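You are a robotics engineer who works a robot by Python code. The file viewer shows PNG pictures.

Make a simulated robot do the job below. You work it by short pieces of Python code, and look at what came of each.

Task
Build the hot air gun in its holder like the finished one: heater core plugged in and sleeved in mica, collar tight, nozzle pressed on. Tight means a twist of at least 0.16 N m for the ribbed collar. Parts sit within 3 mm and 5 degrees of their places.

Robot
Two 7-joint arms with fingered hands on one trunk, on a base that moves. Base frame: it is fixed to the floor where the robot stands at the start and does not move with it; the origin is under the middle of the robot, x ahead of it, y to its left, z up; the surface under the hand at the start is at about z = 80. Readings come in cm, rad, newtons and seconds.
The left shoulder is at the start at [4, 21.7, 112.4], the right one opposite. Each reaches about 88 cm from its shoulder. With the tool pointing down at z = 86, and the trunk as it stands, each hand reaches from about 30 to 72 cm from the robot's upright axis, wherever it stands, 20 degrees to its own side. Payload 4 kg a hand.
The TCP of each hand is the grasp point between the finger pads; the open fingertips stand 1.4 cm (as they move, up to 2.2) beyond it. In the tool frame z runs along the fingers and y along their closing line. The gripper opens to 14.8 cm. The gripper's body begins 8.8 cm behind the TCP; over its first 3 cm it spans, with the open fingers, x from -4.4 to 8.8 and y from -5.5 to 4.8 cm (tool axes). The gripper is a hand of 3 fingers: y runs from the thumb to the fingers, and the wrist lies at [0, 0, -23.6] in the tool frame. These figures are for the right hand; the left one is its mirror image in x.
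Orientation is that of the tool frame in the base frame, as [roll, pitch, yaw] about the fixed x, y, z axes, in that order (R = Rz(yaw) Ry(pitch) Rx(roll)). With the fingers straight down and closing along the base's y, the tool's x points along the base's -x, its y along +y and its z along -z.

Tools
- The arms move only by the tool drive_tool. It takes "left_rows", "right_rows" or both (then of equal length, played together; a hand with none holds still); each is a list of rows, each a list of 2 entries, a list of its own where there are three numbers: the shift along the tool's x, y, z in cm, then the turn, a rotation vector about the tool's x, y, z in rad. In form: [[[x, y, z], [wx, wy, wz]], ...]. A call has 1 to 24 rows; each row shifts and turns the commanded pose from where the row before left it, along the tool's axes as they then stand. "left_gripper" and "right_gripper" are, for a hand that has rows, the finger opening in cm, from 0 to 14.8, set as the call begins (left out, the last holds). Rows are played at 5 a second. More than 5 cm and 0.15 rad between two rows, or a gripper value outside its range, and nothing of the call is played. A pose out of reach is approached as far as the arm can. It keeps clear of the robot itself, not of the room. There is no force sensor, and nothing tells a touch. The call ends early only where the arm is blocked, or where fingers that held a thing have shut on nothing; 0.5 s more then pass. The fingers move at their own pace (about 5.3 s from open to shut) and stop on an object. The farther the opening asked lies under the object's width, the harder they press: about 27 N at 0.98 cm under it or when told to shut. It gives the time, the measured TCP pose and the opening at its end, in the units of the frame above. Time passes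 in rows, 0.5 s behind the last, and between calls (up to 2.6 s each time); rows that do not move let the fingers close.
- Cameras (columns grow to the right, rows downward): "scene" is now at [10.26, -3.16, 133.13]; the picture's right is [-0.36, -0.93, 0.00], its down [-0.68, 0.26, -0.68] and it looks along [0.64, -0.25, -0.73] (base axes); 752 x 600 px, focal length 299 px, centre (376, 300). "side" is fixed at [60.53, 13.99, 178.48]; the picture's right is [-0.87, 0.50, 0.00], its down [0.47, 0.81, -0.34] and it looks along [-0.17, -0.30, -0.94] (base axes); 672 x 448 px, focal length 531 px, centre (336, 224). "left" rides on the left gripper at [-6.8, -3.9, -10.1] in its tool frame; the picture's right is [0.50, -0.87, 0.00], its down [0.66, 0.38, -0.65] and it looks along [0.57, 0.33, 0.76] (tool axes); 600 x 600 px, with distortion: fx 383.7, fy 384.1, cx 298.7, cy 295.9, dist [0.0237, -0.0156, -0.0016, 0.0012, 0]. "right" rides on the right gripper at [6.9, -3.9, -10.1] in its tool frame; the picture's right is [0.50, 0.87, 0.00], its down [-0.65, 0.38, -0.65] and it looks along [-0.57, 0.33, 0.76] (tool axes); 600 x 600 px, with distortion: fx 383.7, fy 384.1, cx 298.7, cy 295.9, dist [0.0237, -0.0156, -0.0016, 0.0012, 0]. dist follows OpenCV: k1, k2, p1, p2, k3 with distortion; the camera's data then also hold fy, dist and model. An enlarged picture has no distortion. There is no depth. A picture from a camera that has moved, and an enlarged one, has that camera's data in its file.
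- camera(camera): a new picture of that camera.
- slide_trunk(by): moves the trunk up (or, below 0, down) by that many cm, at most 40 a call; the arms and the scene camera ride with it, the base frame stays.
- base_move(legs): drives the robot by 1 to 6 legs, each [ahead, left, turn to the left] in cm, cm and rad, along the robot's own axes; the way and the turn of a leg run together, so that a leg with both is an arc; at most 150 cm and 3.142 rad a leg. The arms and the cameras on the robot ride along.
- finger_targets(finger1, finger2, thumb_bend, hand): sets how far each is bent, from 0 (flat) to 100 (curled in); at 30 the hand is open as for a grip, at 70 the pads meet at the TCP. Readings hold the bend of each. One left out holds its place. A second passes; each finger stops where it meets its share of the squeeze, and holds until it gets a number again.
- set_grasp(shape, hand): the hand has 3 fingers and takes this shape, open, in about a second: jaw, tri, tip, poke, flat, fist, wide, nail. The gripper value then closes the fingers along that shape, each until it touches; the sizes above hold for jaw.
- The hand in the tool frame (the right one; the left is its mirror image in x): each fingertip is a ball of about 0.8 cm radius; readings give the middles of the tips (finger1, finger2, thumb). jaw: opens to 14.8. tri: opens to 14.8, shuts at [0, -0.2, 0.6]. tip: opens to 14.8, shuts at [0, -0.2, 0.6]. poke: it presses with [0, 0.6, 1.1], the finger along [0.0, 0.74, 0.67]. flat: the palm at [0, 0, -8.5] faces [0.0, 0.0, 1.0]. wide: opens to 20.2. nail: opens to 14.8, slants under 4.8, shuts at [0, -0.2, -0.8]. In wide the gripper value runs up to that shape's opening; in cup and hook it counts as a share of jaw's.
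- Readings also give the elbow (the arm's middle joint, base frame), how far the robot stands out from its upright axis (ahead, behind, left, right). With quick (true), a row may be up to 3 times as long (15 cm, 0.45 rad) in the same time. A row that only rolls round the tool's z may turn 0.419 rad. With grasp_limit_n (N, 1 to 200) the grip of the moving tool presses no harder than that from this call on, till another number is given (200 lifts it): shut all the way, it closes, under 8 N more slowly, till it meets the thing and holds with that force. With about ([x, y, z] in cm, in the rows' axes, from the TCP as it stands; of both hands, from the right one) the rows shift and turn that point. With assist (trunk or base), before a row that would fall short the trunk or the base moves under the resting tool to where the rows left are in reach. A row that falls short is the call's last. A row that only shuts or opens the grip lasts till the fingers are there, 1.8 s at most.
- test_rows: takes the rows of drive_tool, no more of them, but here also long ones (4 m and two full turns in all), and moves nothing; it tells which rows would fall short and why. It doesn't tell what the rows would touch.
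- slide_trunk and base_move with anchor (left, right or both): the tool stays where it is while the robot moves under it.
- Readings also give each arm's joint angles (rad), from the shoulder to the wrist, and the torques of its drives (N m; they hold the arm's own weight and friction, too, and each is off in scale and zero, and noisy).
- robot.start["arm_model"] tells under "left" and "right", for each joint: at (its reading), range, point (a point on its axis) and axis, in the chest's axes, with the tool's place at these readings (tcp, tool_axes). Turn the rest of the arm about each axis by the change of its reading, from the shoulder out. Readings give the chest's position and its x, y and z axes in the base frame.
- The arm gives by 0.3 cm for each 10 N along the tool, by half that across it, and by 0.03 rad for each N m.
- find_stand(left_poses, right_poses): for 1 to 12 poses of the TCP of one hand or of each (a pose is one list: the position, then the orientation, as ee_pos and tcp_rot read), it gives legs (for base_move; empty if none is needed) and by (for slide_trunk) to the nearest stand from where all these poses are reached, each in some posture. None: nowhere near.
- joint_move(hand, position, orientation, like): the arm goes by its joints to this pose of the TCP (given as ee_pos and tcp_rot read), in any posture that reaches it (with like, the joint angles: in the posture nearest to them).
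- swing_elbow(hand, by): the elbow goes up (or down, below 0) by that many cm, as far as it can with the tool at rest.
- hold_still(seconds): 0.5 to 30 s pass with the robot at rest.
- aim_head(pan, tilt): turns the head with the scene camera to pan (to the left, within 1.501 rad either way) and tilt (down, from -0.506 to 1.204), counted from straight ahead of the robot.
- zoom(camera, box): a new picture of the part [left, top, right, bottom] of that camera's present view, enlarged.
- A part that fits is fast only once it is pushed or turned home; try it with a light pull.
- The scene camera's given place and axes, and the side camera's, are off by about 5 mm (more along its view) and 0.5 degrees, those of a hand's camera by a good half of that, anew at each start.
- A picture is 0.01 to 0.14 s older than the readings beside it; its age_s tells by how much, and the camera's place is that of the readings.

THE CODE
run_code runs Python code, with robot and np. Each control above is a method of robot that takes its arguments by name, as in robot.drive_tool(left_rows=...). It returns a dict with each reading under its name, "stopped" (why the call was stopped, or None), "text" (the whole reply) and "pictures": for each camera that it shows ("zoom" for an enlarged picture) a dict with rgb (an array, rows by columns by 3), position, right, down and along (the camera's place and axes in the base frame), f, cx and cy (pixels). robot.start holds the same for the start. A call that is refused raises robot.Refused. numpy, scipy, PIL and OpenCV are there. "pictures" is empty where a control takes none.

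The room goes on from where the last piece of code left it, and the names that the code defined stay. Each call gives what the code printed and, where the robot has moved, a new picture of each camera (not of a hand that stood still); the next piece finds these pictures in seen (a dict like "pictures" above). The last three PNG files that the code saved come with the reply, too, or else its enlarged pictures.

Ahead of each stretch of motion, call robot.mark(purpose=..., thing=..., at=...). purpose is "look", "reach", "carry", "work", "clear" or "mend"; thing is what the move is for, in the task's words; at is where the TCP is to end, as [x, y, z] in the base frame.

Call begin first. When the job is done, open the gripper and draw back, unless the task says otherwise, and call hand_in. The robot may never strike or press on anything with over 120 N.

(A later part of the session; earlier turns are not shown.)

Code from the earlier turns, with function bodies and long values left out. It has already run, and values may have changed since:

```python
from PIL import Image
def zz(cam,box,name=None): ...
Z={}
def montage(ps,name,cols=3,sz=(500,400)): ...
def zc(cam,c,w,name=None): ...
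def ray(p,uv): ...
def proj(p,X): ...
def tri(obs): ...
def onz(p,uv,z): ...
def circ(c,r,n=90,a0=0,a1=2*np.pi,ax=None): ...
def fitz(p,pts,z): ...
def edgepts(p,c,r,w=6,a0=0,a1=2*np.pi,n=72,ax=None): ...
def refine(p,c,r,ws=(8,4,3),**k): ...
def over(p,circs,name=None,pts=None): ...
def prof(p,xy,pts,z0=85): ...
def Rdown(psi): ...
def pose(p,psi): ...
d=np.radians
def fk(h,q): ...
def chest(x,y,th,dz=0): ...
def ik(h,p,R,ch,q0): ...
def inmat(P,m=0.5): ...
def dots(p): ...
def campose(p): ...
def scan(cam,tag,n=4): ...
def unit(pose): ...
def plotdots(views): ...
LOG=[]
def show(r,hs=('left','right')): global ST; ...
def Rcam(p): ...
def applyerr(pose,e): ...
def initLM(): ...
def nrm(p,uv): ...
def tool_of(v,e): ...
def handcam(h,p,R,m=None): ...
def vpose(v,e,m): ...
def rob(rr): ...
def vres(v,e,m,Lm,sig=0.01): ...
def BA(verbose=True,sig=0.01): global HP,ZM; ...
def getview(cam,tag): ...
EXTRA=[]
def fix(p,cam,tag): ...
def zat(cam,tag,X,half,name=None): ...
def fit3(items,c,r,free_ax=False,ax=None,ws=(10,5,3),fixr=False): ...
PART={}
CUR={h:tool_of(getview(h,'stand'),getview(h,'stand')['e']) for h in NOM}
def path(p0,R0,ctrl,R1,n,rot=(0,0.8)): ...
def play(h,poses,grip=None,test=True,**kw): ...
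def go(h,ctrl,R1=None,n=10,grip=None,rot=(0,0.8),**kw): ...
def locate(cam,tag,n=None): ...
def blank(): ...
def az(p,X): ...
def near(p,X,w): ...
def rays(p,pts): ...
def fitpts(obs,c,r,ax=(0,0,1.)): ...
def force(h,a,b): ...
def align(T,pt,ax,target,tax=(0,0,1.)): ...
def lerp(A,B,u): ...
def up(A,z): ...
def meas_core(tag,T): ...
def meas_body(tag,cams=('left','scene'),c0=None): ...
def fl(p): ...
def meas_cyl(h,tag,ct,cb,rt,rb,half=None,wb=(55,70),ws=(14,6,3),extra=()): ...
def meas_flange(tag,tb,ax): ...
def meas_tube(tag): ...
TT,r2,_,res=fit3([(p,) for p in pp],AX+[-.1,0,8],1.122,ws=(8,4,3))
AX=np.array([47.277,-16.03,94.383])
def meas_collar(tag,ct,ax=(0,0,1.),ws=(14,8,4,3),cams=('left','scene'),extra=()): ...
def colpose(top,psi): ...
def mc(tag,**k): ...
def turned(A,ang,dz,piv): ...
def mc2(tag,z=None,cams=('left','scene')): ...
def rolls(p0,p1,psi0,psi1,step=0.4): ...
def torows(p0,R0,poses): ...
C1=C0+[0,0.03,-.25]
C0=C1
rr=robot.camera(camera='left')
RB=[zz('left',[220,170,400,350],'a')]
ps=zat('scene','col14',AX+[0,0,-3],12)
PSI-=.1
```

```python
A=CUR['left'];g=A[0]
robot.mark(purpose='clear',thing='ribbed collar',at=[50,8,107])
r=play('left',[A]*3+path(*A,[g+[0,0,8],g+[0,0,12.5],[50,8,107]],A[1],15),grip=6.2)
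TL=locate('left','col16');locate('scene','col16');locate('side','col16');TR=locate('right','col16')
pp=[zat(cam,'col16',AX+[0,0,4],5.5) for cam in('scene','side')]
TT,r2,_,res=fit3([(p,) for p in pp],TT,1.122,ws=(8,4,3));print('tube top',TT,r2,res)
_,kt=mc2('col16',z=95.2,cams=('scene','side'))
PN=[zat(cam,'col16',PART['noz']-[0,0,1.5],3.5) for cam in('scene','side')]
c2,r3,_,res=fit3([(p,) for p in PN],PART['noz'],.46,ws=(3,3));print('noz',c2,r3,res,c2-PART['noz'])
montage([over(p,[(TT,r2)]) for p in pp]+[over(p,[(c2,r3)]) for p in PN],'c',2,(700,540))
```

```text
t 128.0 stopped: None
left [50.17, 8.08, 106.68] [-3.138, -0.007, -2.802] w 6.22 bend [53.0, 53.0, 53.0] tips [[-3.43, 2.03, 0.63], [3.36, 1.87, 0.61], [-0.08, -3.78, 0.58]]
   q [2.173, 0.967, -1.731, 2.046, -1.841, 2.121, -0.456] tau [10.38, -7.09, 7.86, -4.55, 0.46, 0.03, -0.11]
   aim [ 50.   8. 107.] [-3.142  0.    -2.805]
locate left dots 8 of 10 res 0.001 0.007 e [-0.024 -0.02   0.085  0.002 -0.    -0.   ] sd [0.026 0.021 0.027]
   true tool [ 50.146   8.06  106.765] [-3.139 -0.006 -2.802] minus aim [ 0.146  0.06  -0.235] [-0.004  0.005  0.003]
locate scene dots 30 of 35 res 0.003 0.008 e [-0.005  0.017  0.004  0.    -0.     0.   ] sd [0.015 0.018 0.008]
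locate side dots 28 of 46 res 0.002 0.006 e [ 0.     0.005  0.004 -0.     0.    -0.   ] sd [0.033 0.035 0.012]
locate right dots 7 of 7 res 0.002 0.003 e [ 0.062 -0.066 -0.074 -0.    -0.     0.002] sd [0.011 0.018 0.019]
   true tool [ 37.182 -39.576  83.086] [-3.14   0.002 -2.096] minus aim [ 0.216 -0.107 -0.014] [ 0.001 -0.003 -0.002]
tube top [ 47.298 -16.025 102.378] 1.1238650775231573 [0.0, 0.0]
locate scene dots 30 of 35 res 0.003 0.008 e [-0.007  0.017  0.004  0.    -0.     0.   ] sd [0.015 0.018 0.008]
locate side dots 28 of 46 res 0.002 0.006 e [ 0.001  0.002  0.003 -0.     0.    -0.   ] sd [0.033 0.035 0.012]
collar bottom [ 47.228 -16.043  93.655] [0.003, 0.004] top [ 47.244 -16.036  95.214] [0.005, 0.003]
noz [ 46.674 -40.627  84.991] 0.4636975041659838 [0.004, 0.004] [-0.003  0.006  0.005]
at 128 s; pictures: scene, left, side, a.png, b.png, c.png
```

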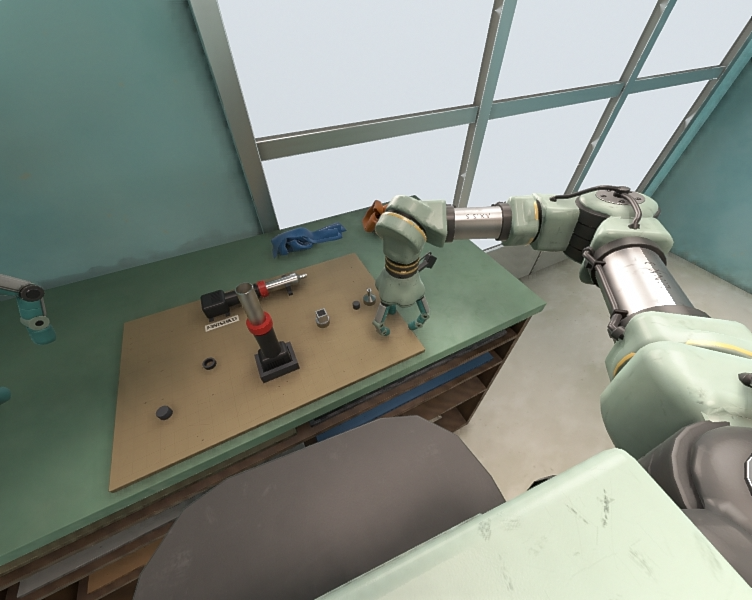

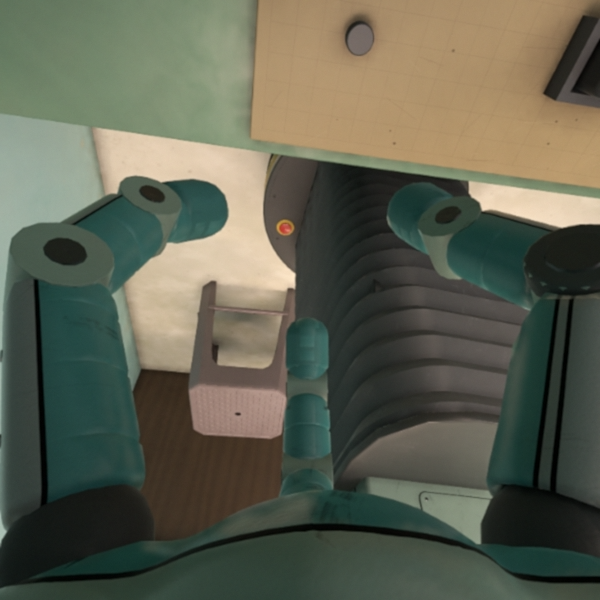

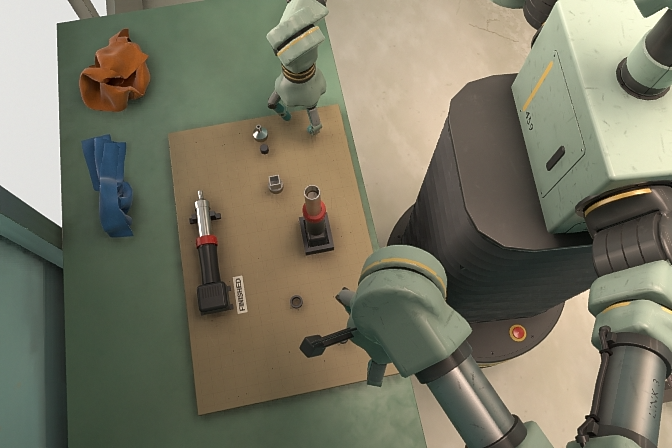

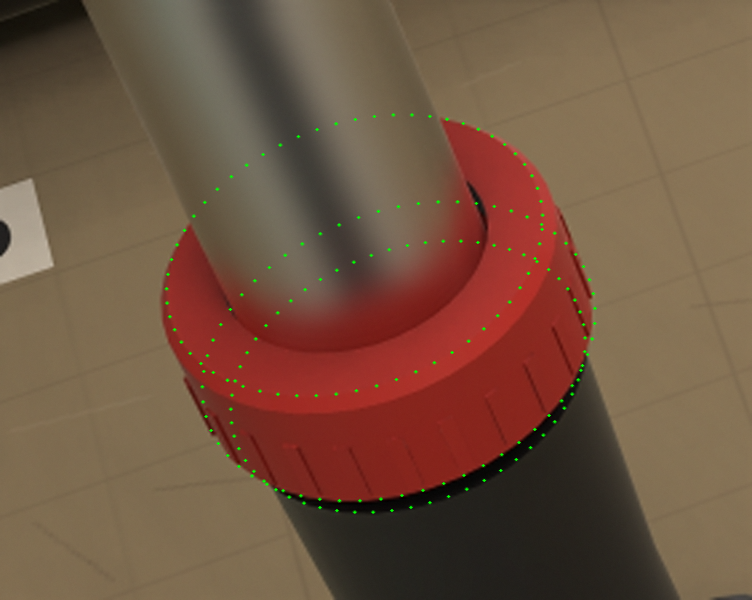

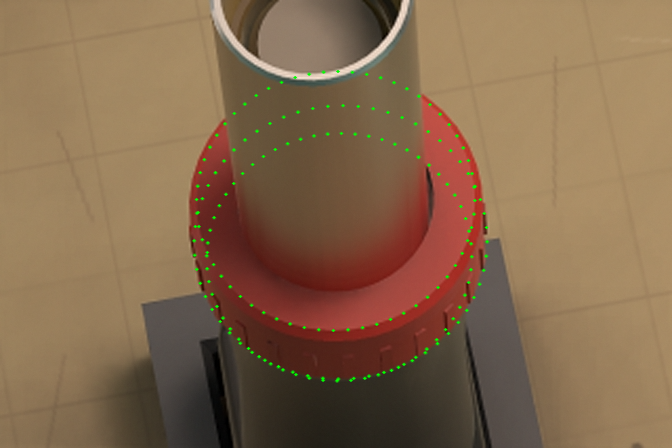

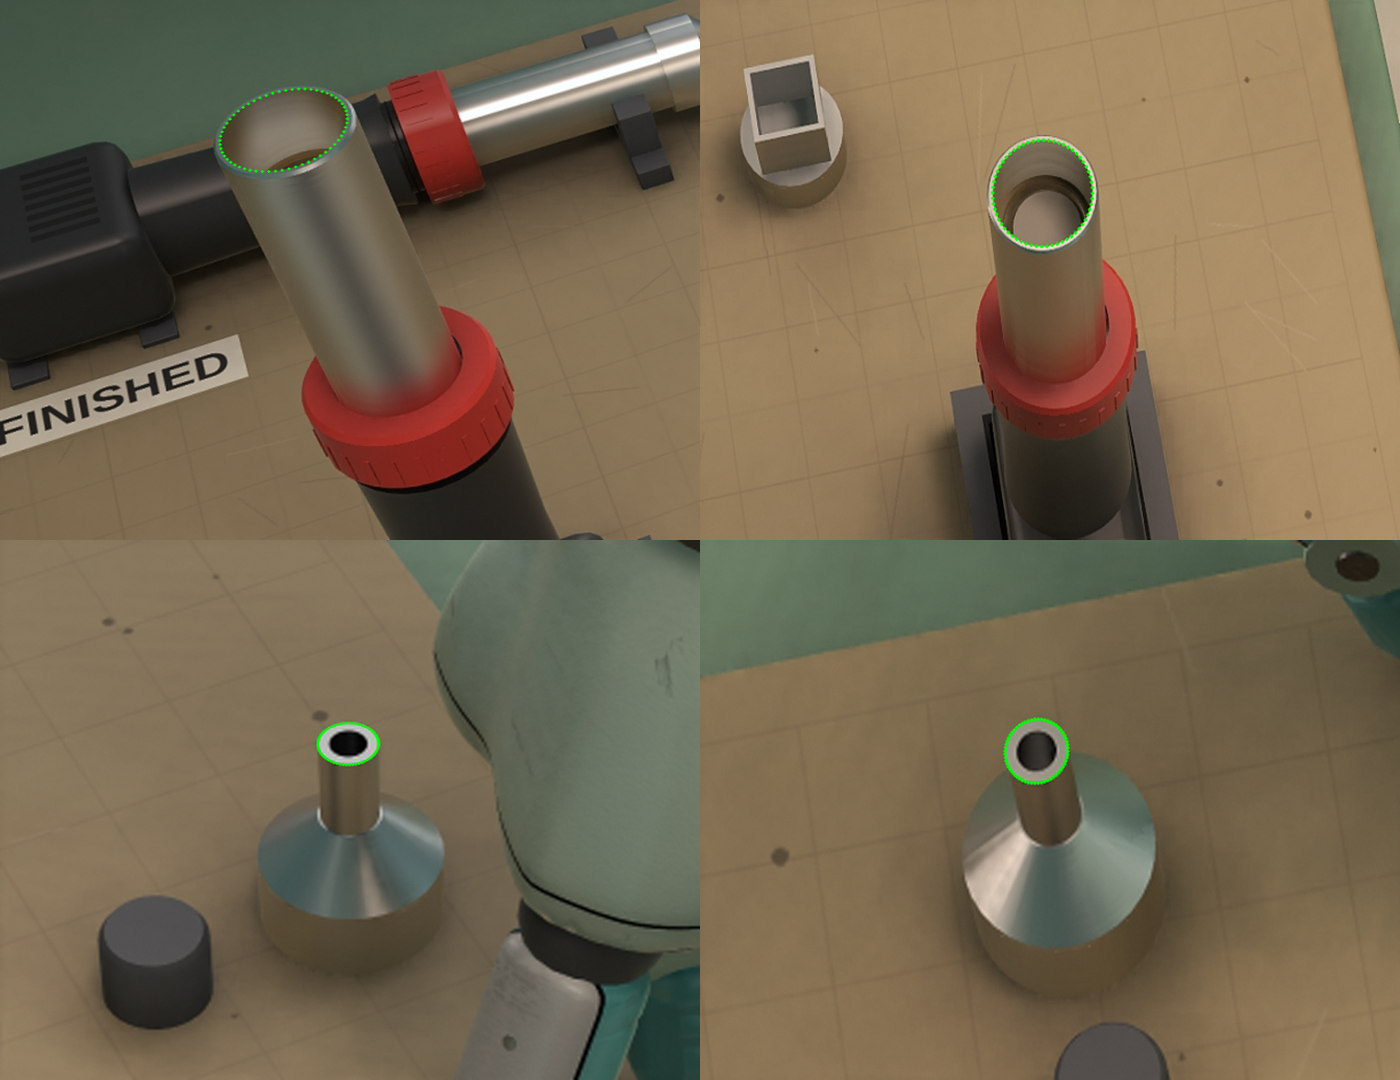

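```python
CUR['right']=TR;g=TR[0];c=PART['noz'];RN=Rdown(d(100))
robot.mark(purpose='reach',thing='nozzle',at=fl([c[0],c[1],82.8]))
r=go('right',[[g[0],g[1],87],[g[0]+1.5,g[1],89],[c[0],c[1],89.3],[c[0],c[1],84.8]],RN,n=12,rot=(.15,.9))
T=locate('right','noz1');locate('scene','noz1')
PN=[zat(cam,'noz1',c-[0,0,1.8],3.2) for cam in('right','scene')]
c2,r3,_,res=fit3([(p,) for p in PN],c,.46,ws=(4,3,3));print('noz',c2,r3,res,c2-c)
c3,r4,_,res=fit3([near(p,c,120) for p in PN],c-[0,0,2.4],1.46,ws=(10,5,3));print('shoulder',c3,r4,res,c3-c)
montage([over(p,[(c2,r3),(c3,r4),(c-[0,0,3.8],r4)]) for p in PN],'a',2,(700,600))
```

```text
t 130.8 stopped: None
right [46.61, -40.35, 84.78] [-3.142, -0.002, -1.396] w 4.85 bend [56.0, 57.0, 57.0] tips [[2.79, 1.73, 0.6], [-2.79, 1.68, 0.58], [-0.04, -3.29, 0.56]]
   q [1.581, 0.574, -1.714, 1.515, -2.084, 1.719, -0.18] tau [21.91, -0.27, 10.1, 0.46, -0.16, -0.11, 0.09]
   aim [ 46.676 -40.633  84.8  ] [-3.142  0.    -1.396]
locate right dots 11 of 13 res 0.002 0.005 e [ 0.081  0.042 -0.007 -0.    -0.001  0.002] sd [0.006 0.005 0.011]
   true tool [ 46.691 -40.308  84.773] [-3.141 -0.002 -1.394] minus aim [ 0.015  0.325 -0.027] [-0.002 -0.001  0.002]
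locate scene dots 27 of 32 res 0.003 0.009 e [-0.005  0.008  0.002  0.    -0.    -0.   ] sd [0.016 0.02  0.011]
noz [ 46.673 -40.636  84.979] 0.46202339122094127 [0.0, 0.009] [-0.003 -0.003 -0.008]
shoulder [ 46.677 -40.64   82.48 ] 1.457718242278689 [0.002, 0.007] [ 0.    -0.007 -2.507]
at 131 s; pictures: scene, right, side, a.png
```

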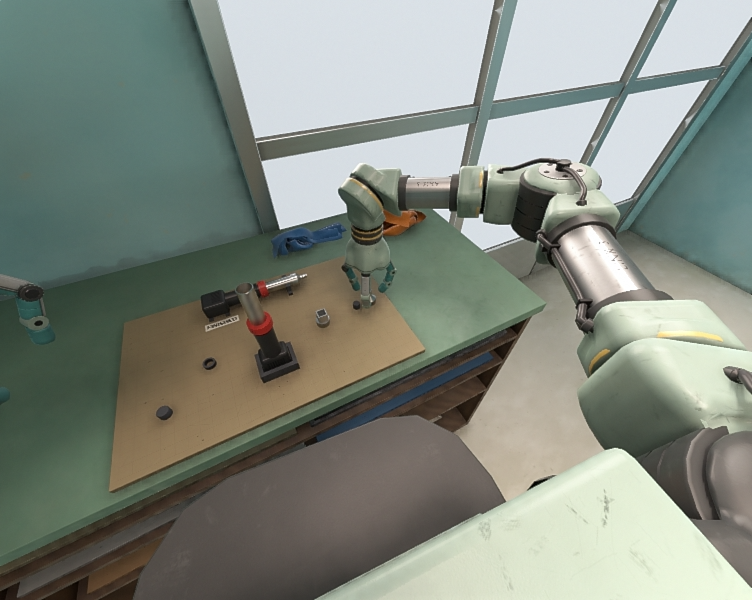

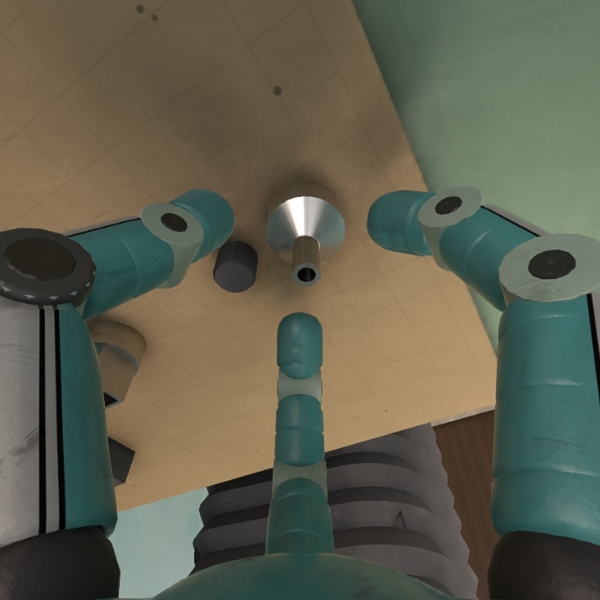

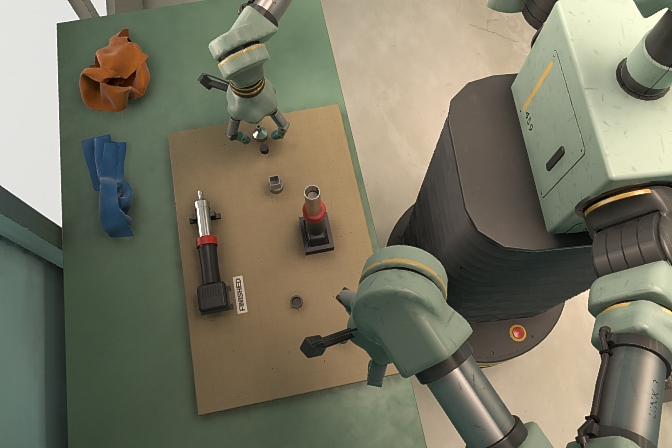

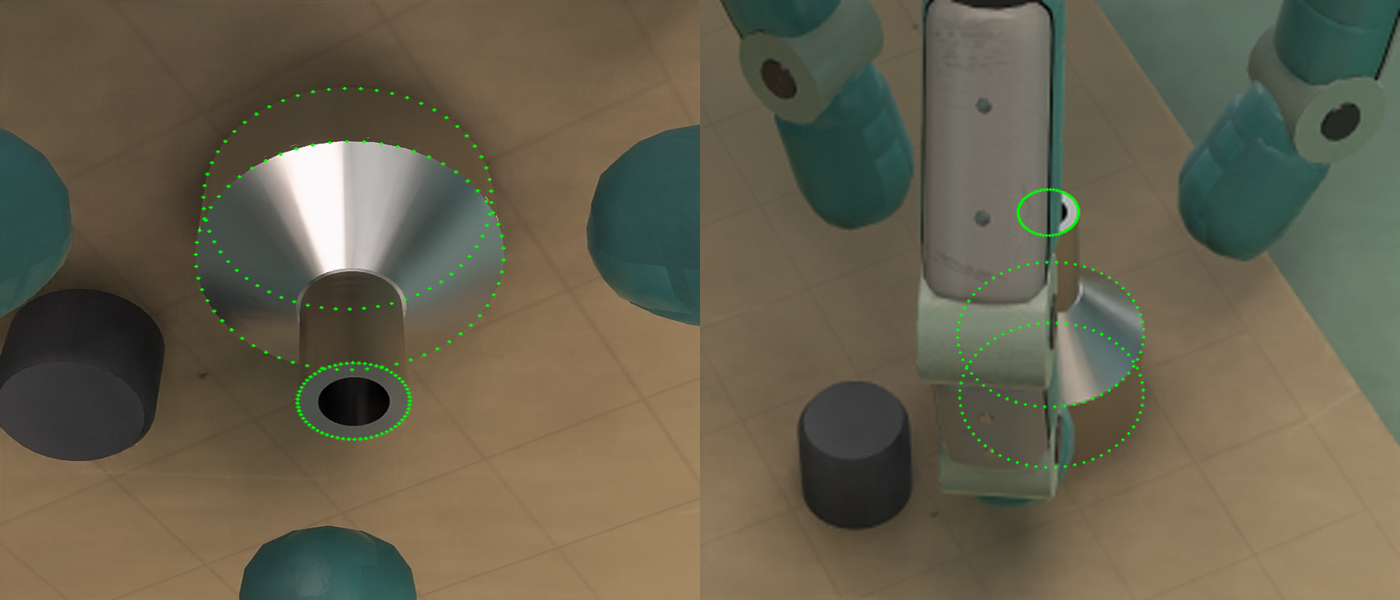

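```python
CUR['right']=T;G=(np.array([c[0],c[1]+0.03,82.75]),RN)
r=play('right',[lerp(T,G,u) for u in(.2,.55,.87,1)])
T=locate('right','noz2')
if np.linalg.norm(T[0]-G[0])<0.25:
    r=play('right',[G],grip=0,grasp_limit_n=20)
    T=locate('right','noz3')
p=zat('right',EXTRA[-1]['tag'],c-[0,0,1.8],3.5)
over(p,[(c2,r3),(c3,r4)],'a');
```

```text
t 131.8 stopped: None
right [46.54, -40.69, 82.75] [-3.142, -0.002, -1.396] w 4.87 bend [57.0, 57.0, 57.0] tips [[2.79, 1.73, 0.6], [-2.79, 1.68, 0.58], [-0.04, -3.29, 0.56]]
   q [1.543, 0.576, -1.717, 1.501, -2.098, 1.682, -0.175] tau [21.02, -0.04, 8.89, 0.14, -0.16, -0.22, 0.0]
   aim [ 46.676 -40.603  82.75 ] [-3.142  0.    -1.396]
locate right dots 9 of 12 res 0.002 0.004 e [ 0.08   0.047 -0.013 -0.    -0.002  0.001] sd [0.005 0.005 0.011]
   true tool [ 46.62  -40.643  82.737] [-3.141 -0.003 -1.395] minus aim [-0.056 -0.04  -0.013] [-0.002 -0.001  0.001]
t 133.5 stopped: None
right [46.58, -40.81, 82.67] [-3.138, 0.008, -1.398] w 2.33 bend [63.0, 64.0, 64.0] tips [[1.75, 1.05, 0.57], [-1.74, 0.92, 0.53], [-0.06, -1.58, 0.47]]
   q [1.541, 0.578, -1.714, 1.494, -2.091, 1.681, -0.183] tau [21.29, -0.27, 9.94, 1.05, 0.08, -0.15, 0.02]
   aim [ 46.676 -40.603  82.75 ] [-3.142  0.    -1.396]
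locate right dots 7 of 8 res 0.003 0.007 e [ 0.065  0.093  0.004 -0.003  0.002  0.001] sd [0.006 0.006 0.014]
   true tool [ 46.645 -40.717  82.674] [-3.14   0.006 -1.397] minus aim [-0.032 -0.114 -0.076] [ 0.006 -0.    -0.   ]
at 134 s; pictures: scene, right, side, a.png
```

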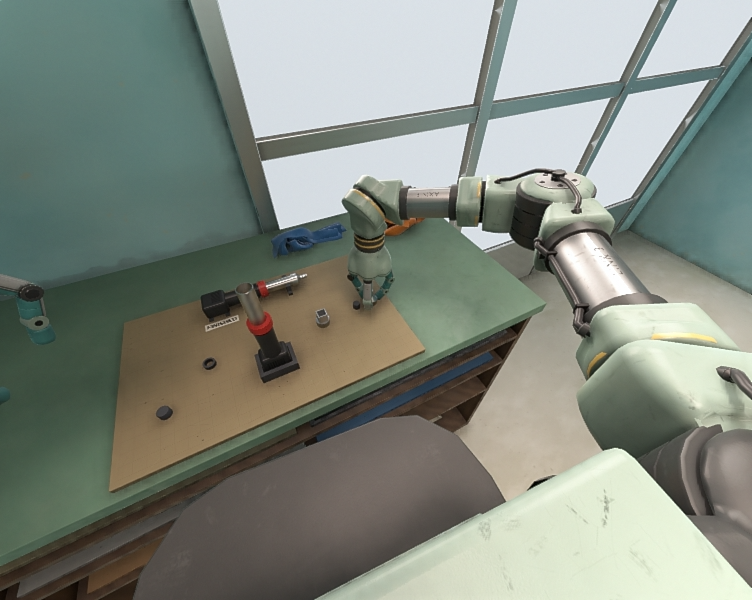

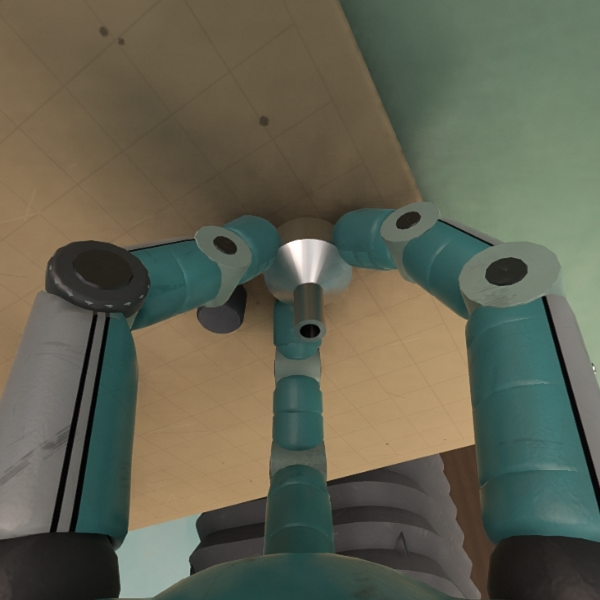

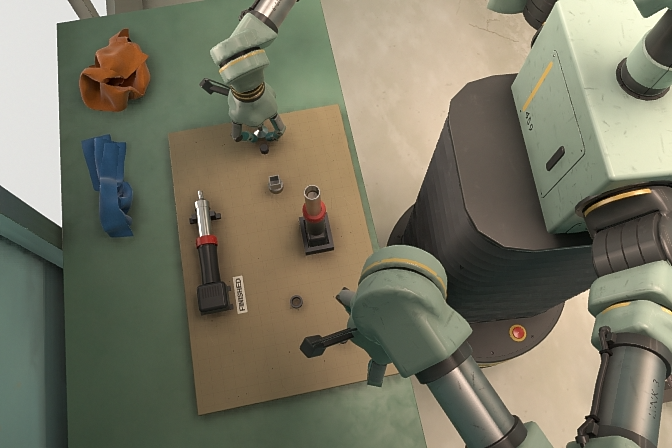

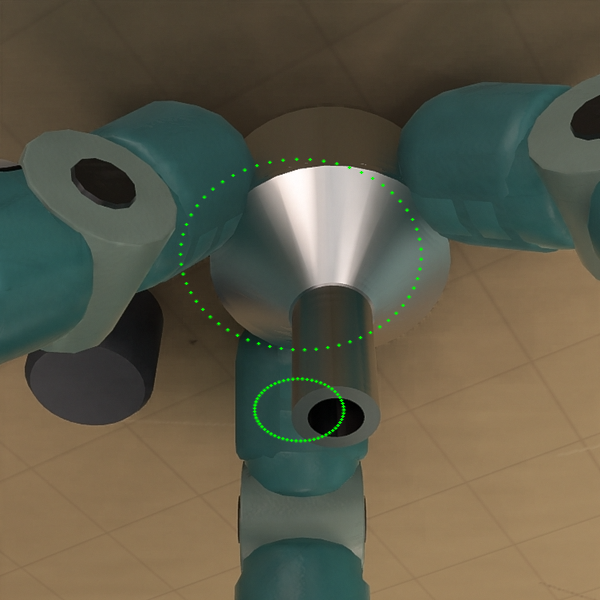

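```python
nt=onz(p,(335.5,417),c[2]+.08);ns=onz(p,(330,258),c[2]-2.5+.08);print(nt,ns)
CUR['right']=T;g=T[0]
noz_in=[T[1].inv().apply(x-T[0]) for x in(nt,nt-[0,0,2.5])]
RN2=Rdown(d(68));Hp=TT+[0,0,0.75+3.8]-RN2.apply(noz_in[0])
robot.mark(purpose='carry',thing='nozzle',at=fl(Hp))
r=go('right',[[g[0],g[1],92],[g[0],g[1]+3,107],[Hp[0],Hp[1],108.5],Hp],RN2,n=20,rot=(.2,.85))
T=locate('right','noz4');locate('scene','noz4')
pr=[T[0]+T[1].apply(x) for x in noz_in]
PN=[zat(cam,'noz4',pr[1],3.5) for cam in('right','scene')]
for p,nm in zip(PN,'ab'): over(p,[(pr[0],.462),(pr[1],1.458),(TT,1.122)],nm)
```

```text
[ 46.387 -40.878  85.066] [ 46.49  -40.962  82.566]
t 138.8 stopped: None
right [47.45, -15.99, 104.67] [-3.138, -0.004, -1.953] w 2.33 bend [63.0, 64.0, 65.0] tips [[1.78, 1.1, 0.57], [-1.62, 0.94, 0.53], [-0.06, -1.58, 0.47]]
   q [1.888, 0.112, -1.499, 1.499, -1.984, 2.096, 0.667] tau [21.16, 1.42, 9.44, -0.85, -0.19, -0.03, 0.01]
   aim [ 47.593 -16.036 104.535] [ 3.142  0.    -1.955]
locate right dots 10 of 13 res 0.002 0.004 e [ 0.062  0.033 -0.122 -0.001  0.002  0.001] sd [0.019 0.019 0.012]
   true tool [ 47.512 -15.957 104.548] [-3.139 -0.005 -1.952] minus aim [-0.082  0.079  0.013] [-0.006 -0.     0.003]
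locate scene dots 32 of 37 res 0.003 0.008 e [-0.01   0.011  0.003  0.    -0.    -0.   ] sd [0.014 0.018 0.008]
at 139 s; pictures: scene, right, side, a.png, b.png
```

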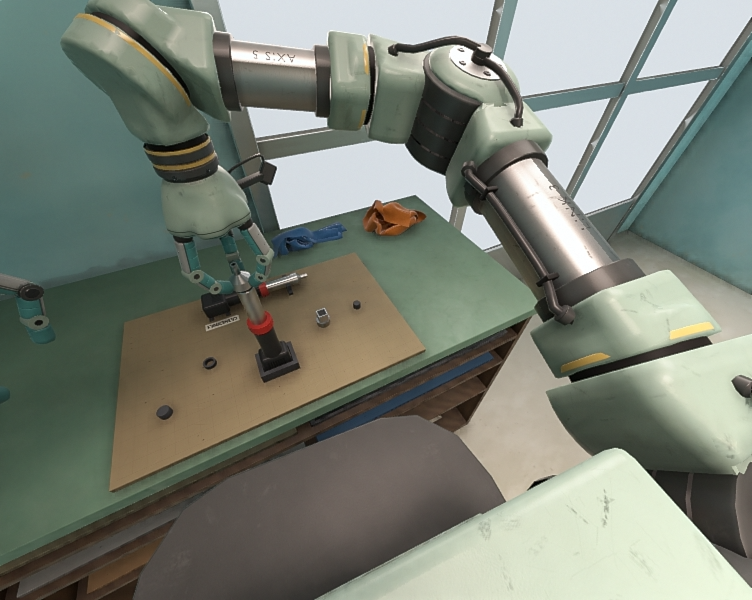

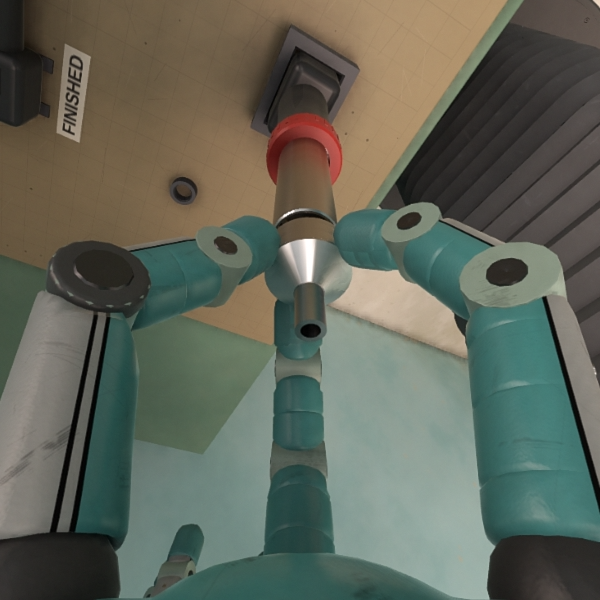

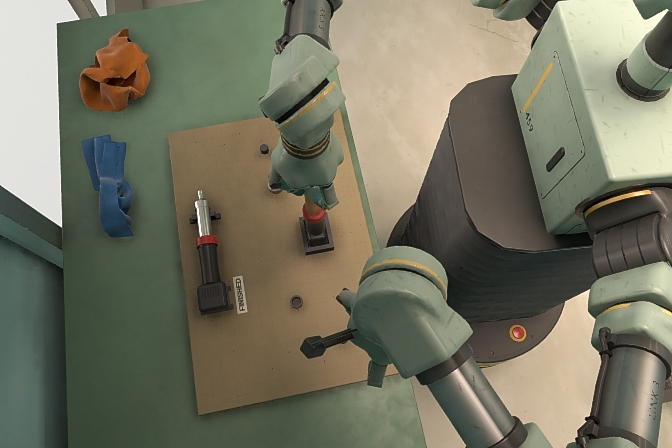

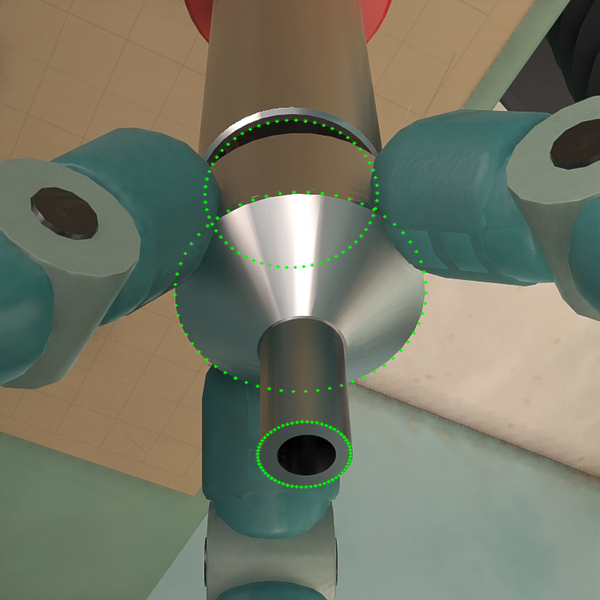

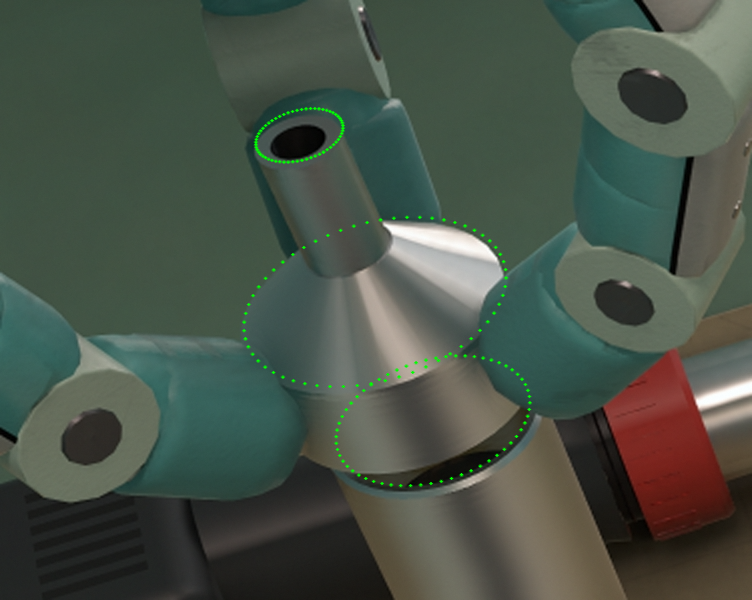

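```python
nt,e=tri([(PN[0],(306.5,455)),(PN[1],(298,143))]);print(nt,e)
def meas_noz(tag,nt,nb,cams=('right','scene')):
    PN=[zat(cam,tag,(nt+nb)/2-[0,0,.3],3.0) for cam in cams]
    ax=(nt-nb)/np.linalg.norm(nt-nb)
    for ws in((14,8,4),(3,3)):
        n0=nt
        nt,r1,_,res=fit3([(p,) for p in PN],nt,.285,ws=ws,ax=ax)
        nb,r2,_,res2=fit3([near(p,nb,40 if cam=='right' else 50) for p,cam in zip(PN,cams)],nb+(nt-n0),1.458,ws=ws,ax=ax,fixr=True)
        ax=(nt-nb)/np.linalg.norm(nt-nb)
    print('tip',nt,round(r1,3),res,'mouth',nb,res2,'len',np.linalg.norm(nt-nb).round(3),'ax',ax,'off',nb-TT)
    for p,nm in zip(PN,'ab'): over(p,[(nt,r1,ax),(nb,1.458,ax),(nb+1.3*ax,1.458,ax)],nm)
    return nt,nb,ax
nt,nb,ax=meas_noz('noz4',nt,nt-[0,0,3.8])
```

```text
[ 47.182 -15.877 106.88 ] [0.0, 0.0]
tip [ 47.183 -15.883 106.893] 0.293 [0.0, 0.003] mouth [ 47.217 -15.92  103.086] [0.0, 0.003] len 3.807 ax [-0.009  0.01   1.   ] off [-0.081  0.105  0.708]
at 139 s; pictures: a.png, b.png
```

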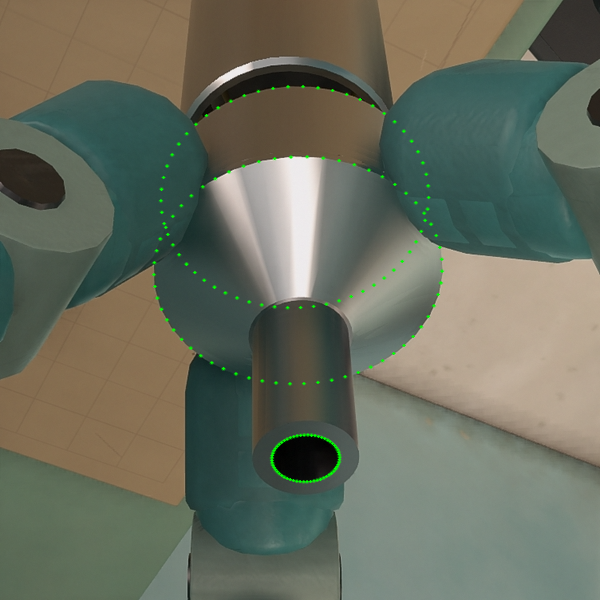

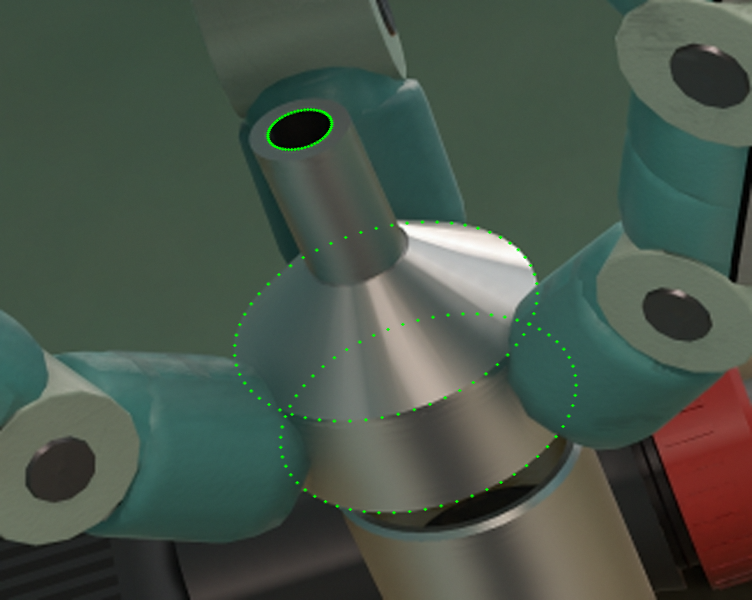

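```python
noz_in=[T[1].inv().apply(x-T[0]) for x in(nt,nb)]
CUR['right']=T;A=align(T,nb,ax,TT+[-0.015,0.02,0.25])
robot.mark(purpose='carry',thing='nozzle: onto the end of the tube',at=fl(A[0]-[0,0,1.45]))
r=play('right',[lerp(T,A,u) for u in(.3,.7,1)])
def mn(tag):
    T=locate('right',tag);locate('scene',tag);pr=[T[0]+T[1].apply(x) for x in noz_in]
    nt,nb,ax=meas_noz(tag,*pr);print('slip',nt-pr[0]);return T,nt,nb,ax
T,nt,nb,ax=mn('noz5')
```

```text
t 139.8 stopped: None
right [47.53, -15.95, 103.98] [3.13, 0.009, -1.953] w 2.33 bend [63.0, 64.0, 65.0] tips [[1.78, 1.1, 0.57], [-1.62, 0.96, 0.57], [-0.06, -1.58, 0.47]]
   q [1.873, 0.119, -1.494, 1.496, -1.979, 2.089, 0.661] tau [20.87, 1.14, 9.86, -1.68, 0.05, -0.06, 0.04]
   aim [ 47.591 -16.056 104.087] [ 3.132  0.    -1.952]
locate right dots 10 of 13 res 0.002 0.006 e [ 0.039 -0.159  0.142 -0.001  0.002  0.001] sd [0.018 0.019 0.012]
   true tool [ 47.569 -16.109 104.122] [ 3.128  0.007 -1.952] minus aim [-0.022 -0.053  0.035] [ 0.008  0.001 -0.   ]
locate scene dots 32 of 37 res 0.003 0.012 e [-0.017  0.017 -0.003  0.     0.    -0.   ] sd [0.014 0.018 0.008]
tip [ 47.259 -16.069 106.461] 0.293 [0.004, 0.005] mouth [ 47.271 -16.045 102.646] [0.006, 0.008] len 3.815 ax [-0.003 -0.006  1.   ] off [-0.027 -0.02   0.268]
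slip [-0.005  0.007 -0.009]
at 140 s; pictures: scene, right, side, a.png, b.png
```

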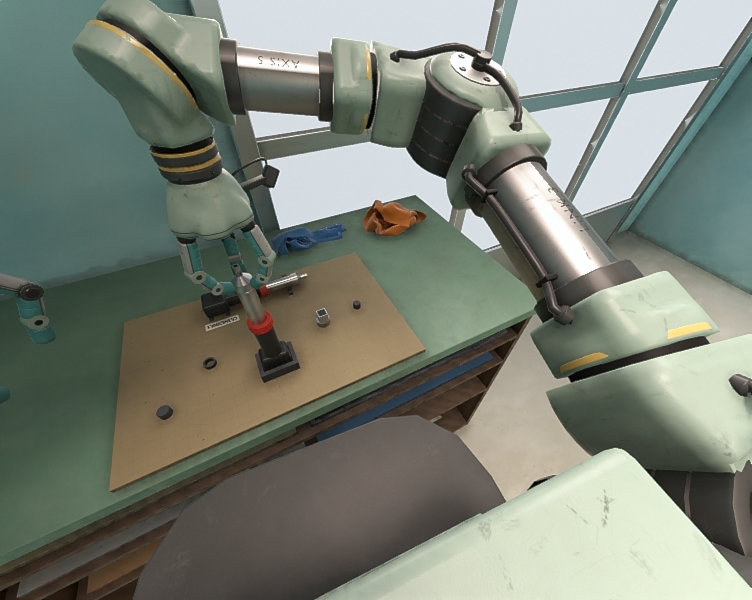

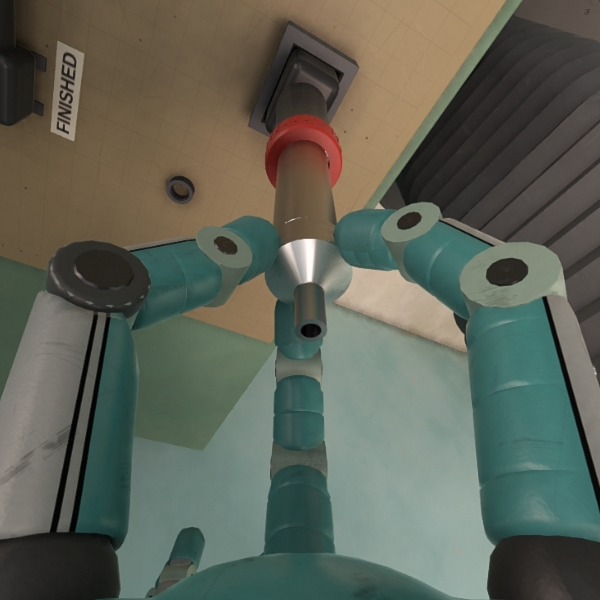

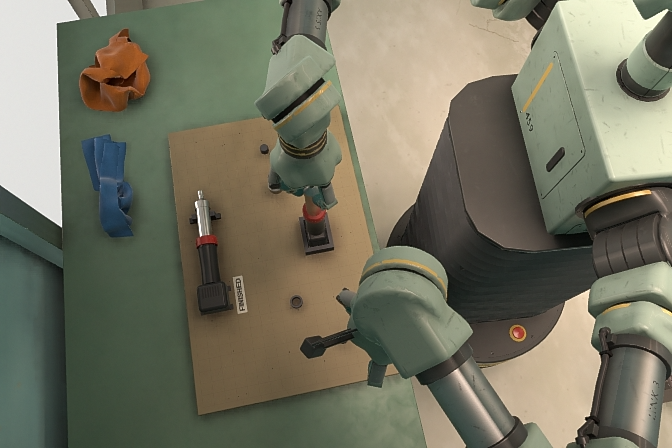

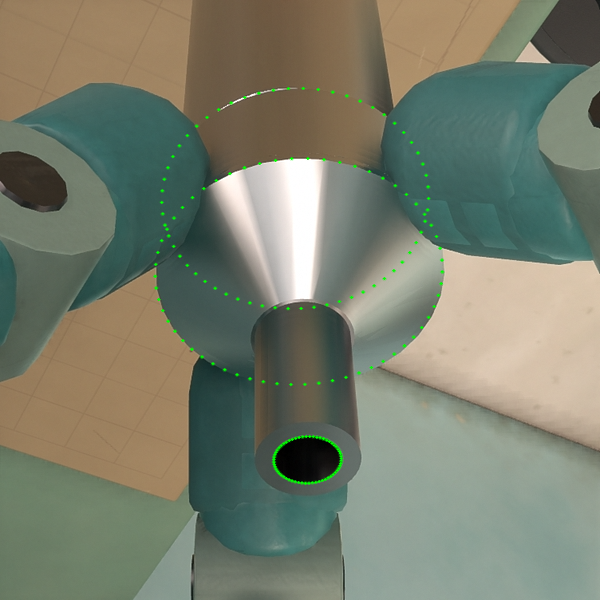

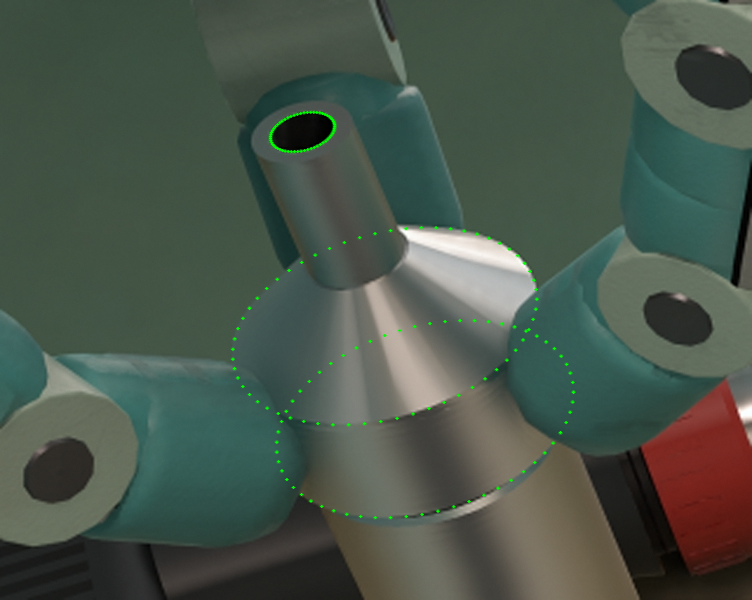

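```python
REF=ST;CUR['right']=T;HOME=(T[0]+[0.02,0.015,-1.47],T[1])
robot.mark(purpose='work',thing='nozzle: press it on',at=fl(HOME[0]))
r=play('right',[up(HOME,z) for z in(1.32,1.15,.95,.7,.45,.2,0,-.15)]);print('F',force('right',REF,ST))
T,nt,nb,ax=mn('noz6')
```

```text
t 141.6 stopped: None
right [47.56, -16.14, 103.0] [3.13, 0.01, -1.952] w 2.37 bend [63.0, 64.0, 65.0] tips [[1.84, 1.13, 0.54], [-1.7, 0.88, 0.51], [-0.06, -1.58, 0.47]]
   q [1.848, 0.124, -1.499, 1.513, -1.99, 2.066, 0.681] tau [15.1, 0.4, 4.7, 0.11, -0.12, -0.05, 0.08]
   aim [ 47.589 -16.094 102.502] [ 3.128  0.007 -1.952]
F [ 1.442  0.551 15.802  0.139  0.372  0.033]
locate right dots 10 of 13 res 0.002 0.004 e [ 0.046  0.065 -0.059  0.    -0.001  0.001] sd [0.017 0.018 0.011]
   true tool [ 47.606 -16.075 102.941] [ 3.131  0.011 -1.951] minus aim [0.017 0.019 0.439] [ 0.002 -0.004  0.001]
locate scene dots 32 of 37 res 0.003 0.008 e [-0.004  0.013  0.004  0.    -0.     0.   ] sd [0.014 0.018 0.008]
tip [ 47.315 -16.052 105.402] 0.294 [0.004, 0.004] mouth [ 47.292 -16.008 101.592] [0.003, 0.004] len 3.81 ax [ 0.006 -0.011  1.   ] off [-0.006  0.017 -0.786]
slip [ 0.023 -0.004  0.113]
at 142 s; pictures: scene, right, side, a.png, b.png
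```

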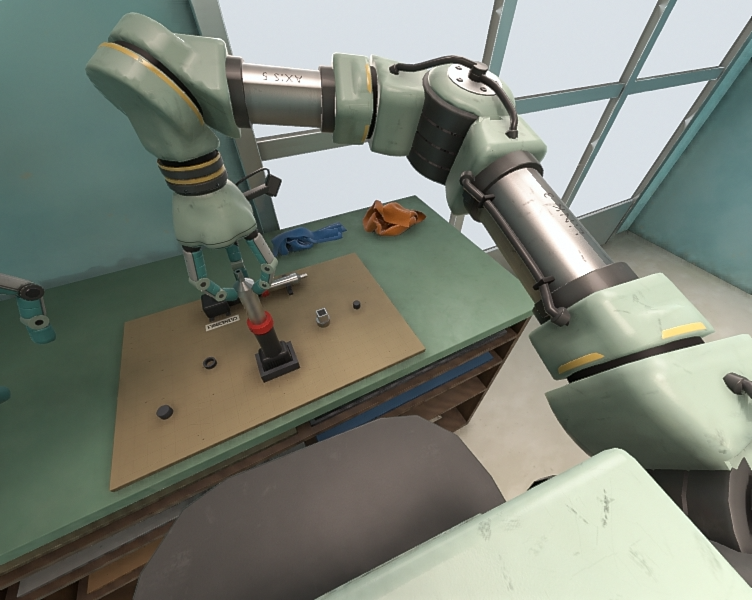

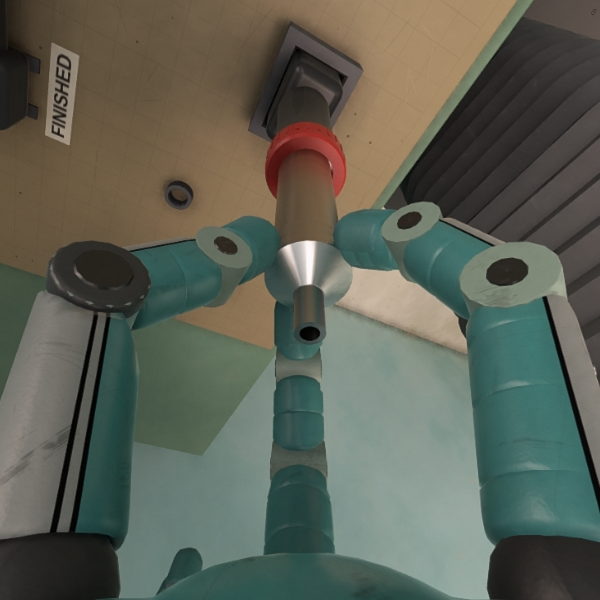

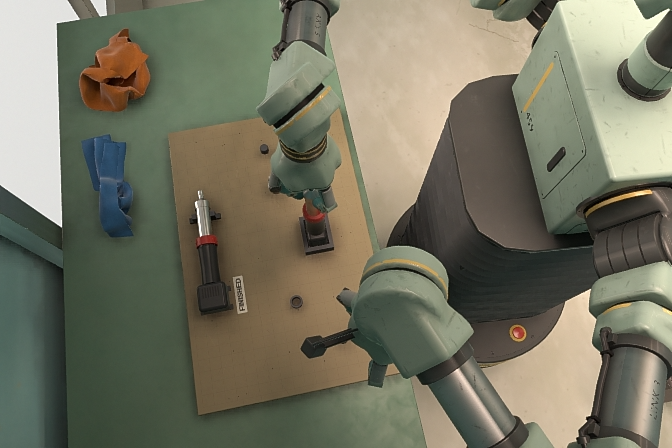

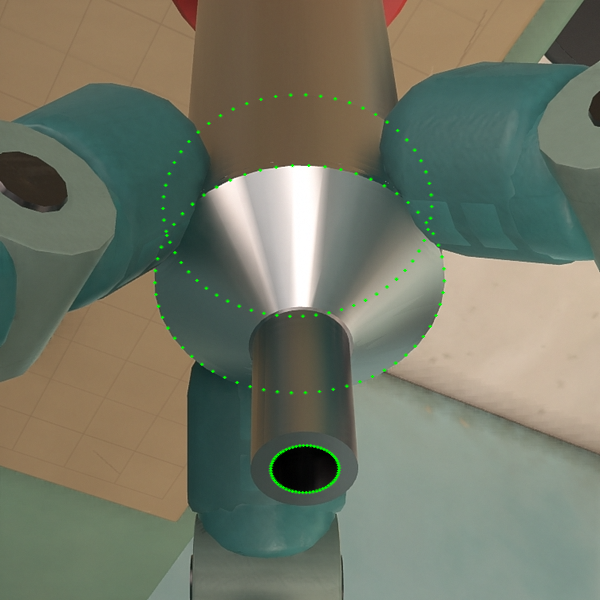

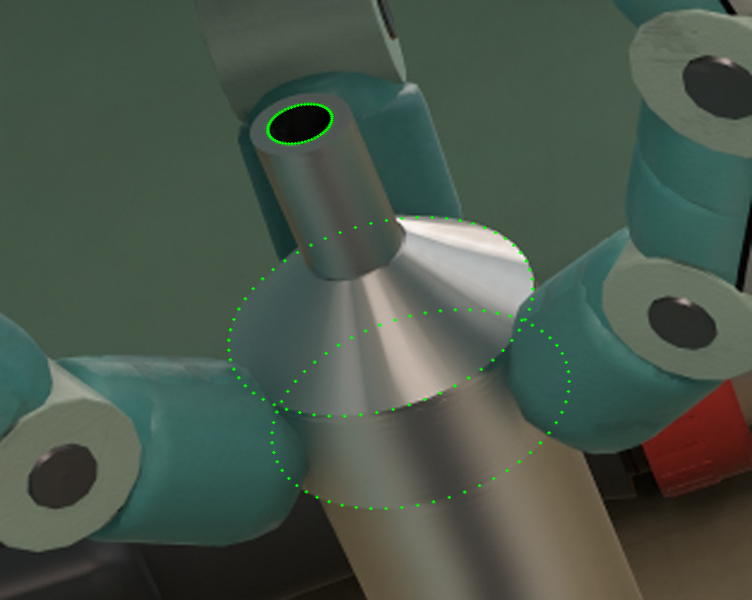

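```python
pa=fix(Z['s_fin1'],'scene','start');pb=fix(Z['r_fin'],'right','start');pc=fix(Z['d_fin'],'side','start')
tip,e=tri([(pa,(680,292)),(pb,(63,104)),(pc,(304,35))]);print(tip,e)
shd=onz(pa,(107,311),tip[2]);u=(tip-shd);Lf=np.linalg.norm(u);u/=Lf;print(shd,Lf)
cs=[(tip,.462,u),(tip-2.5*u,1.458,u),(tip-3.8*u,1.458,u),(tip-11.8*u,1.8,u),(tip-9.8*u,1.85,u),(tip-11.4*u,1.98,u)]
over(pa,cs,'a');over(pb,cs,'b');over(pc,cs,'c');
```

```text
[ 62.678 -34.534  83.22 ] [0.02, 0.02, 0.02]
[ 66.373 -23.276  83.22 ] 11.849073220682445
at 142 s; pictures: a.png, b.png, c.png
```

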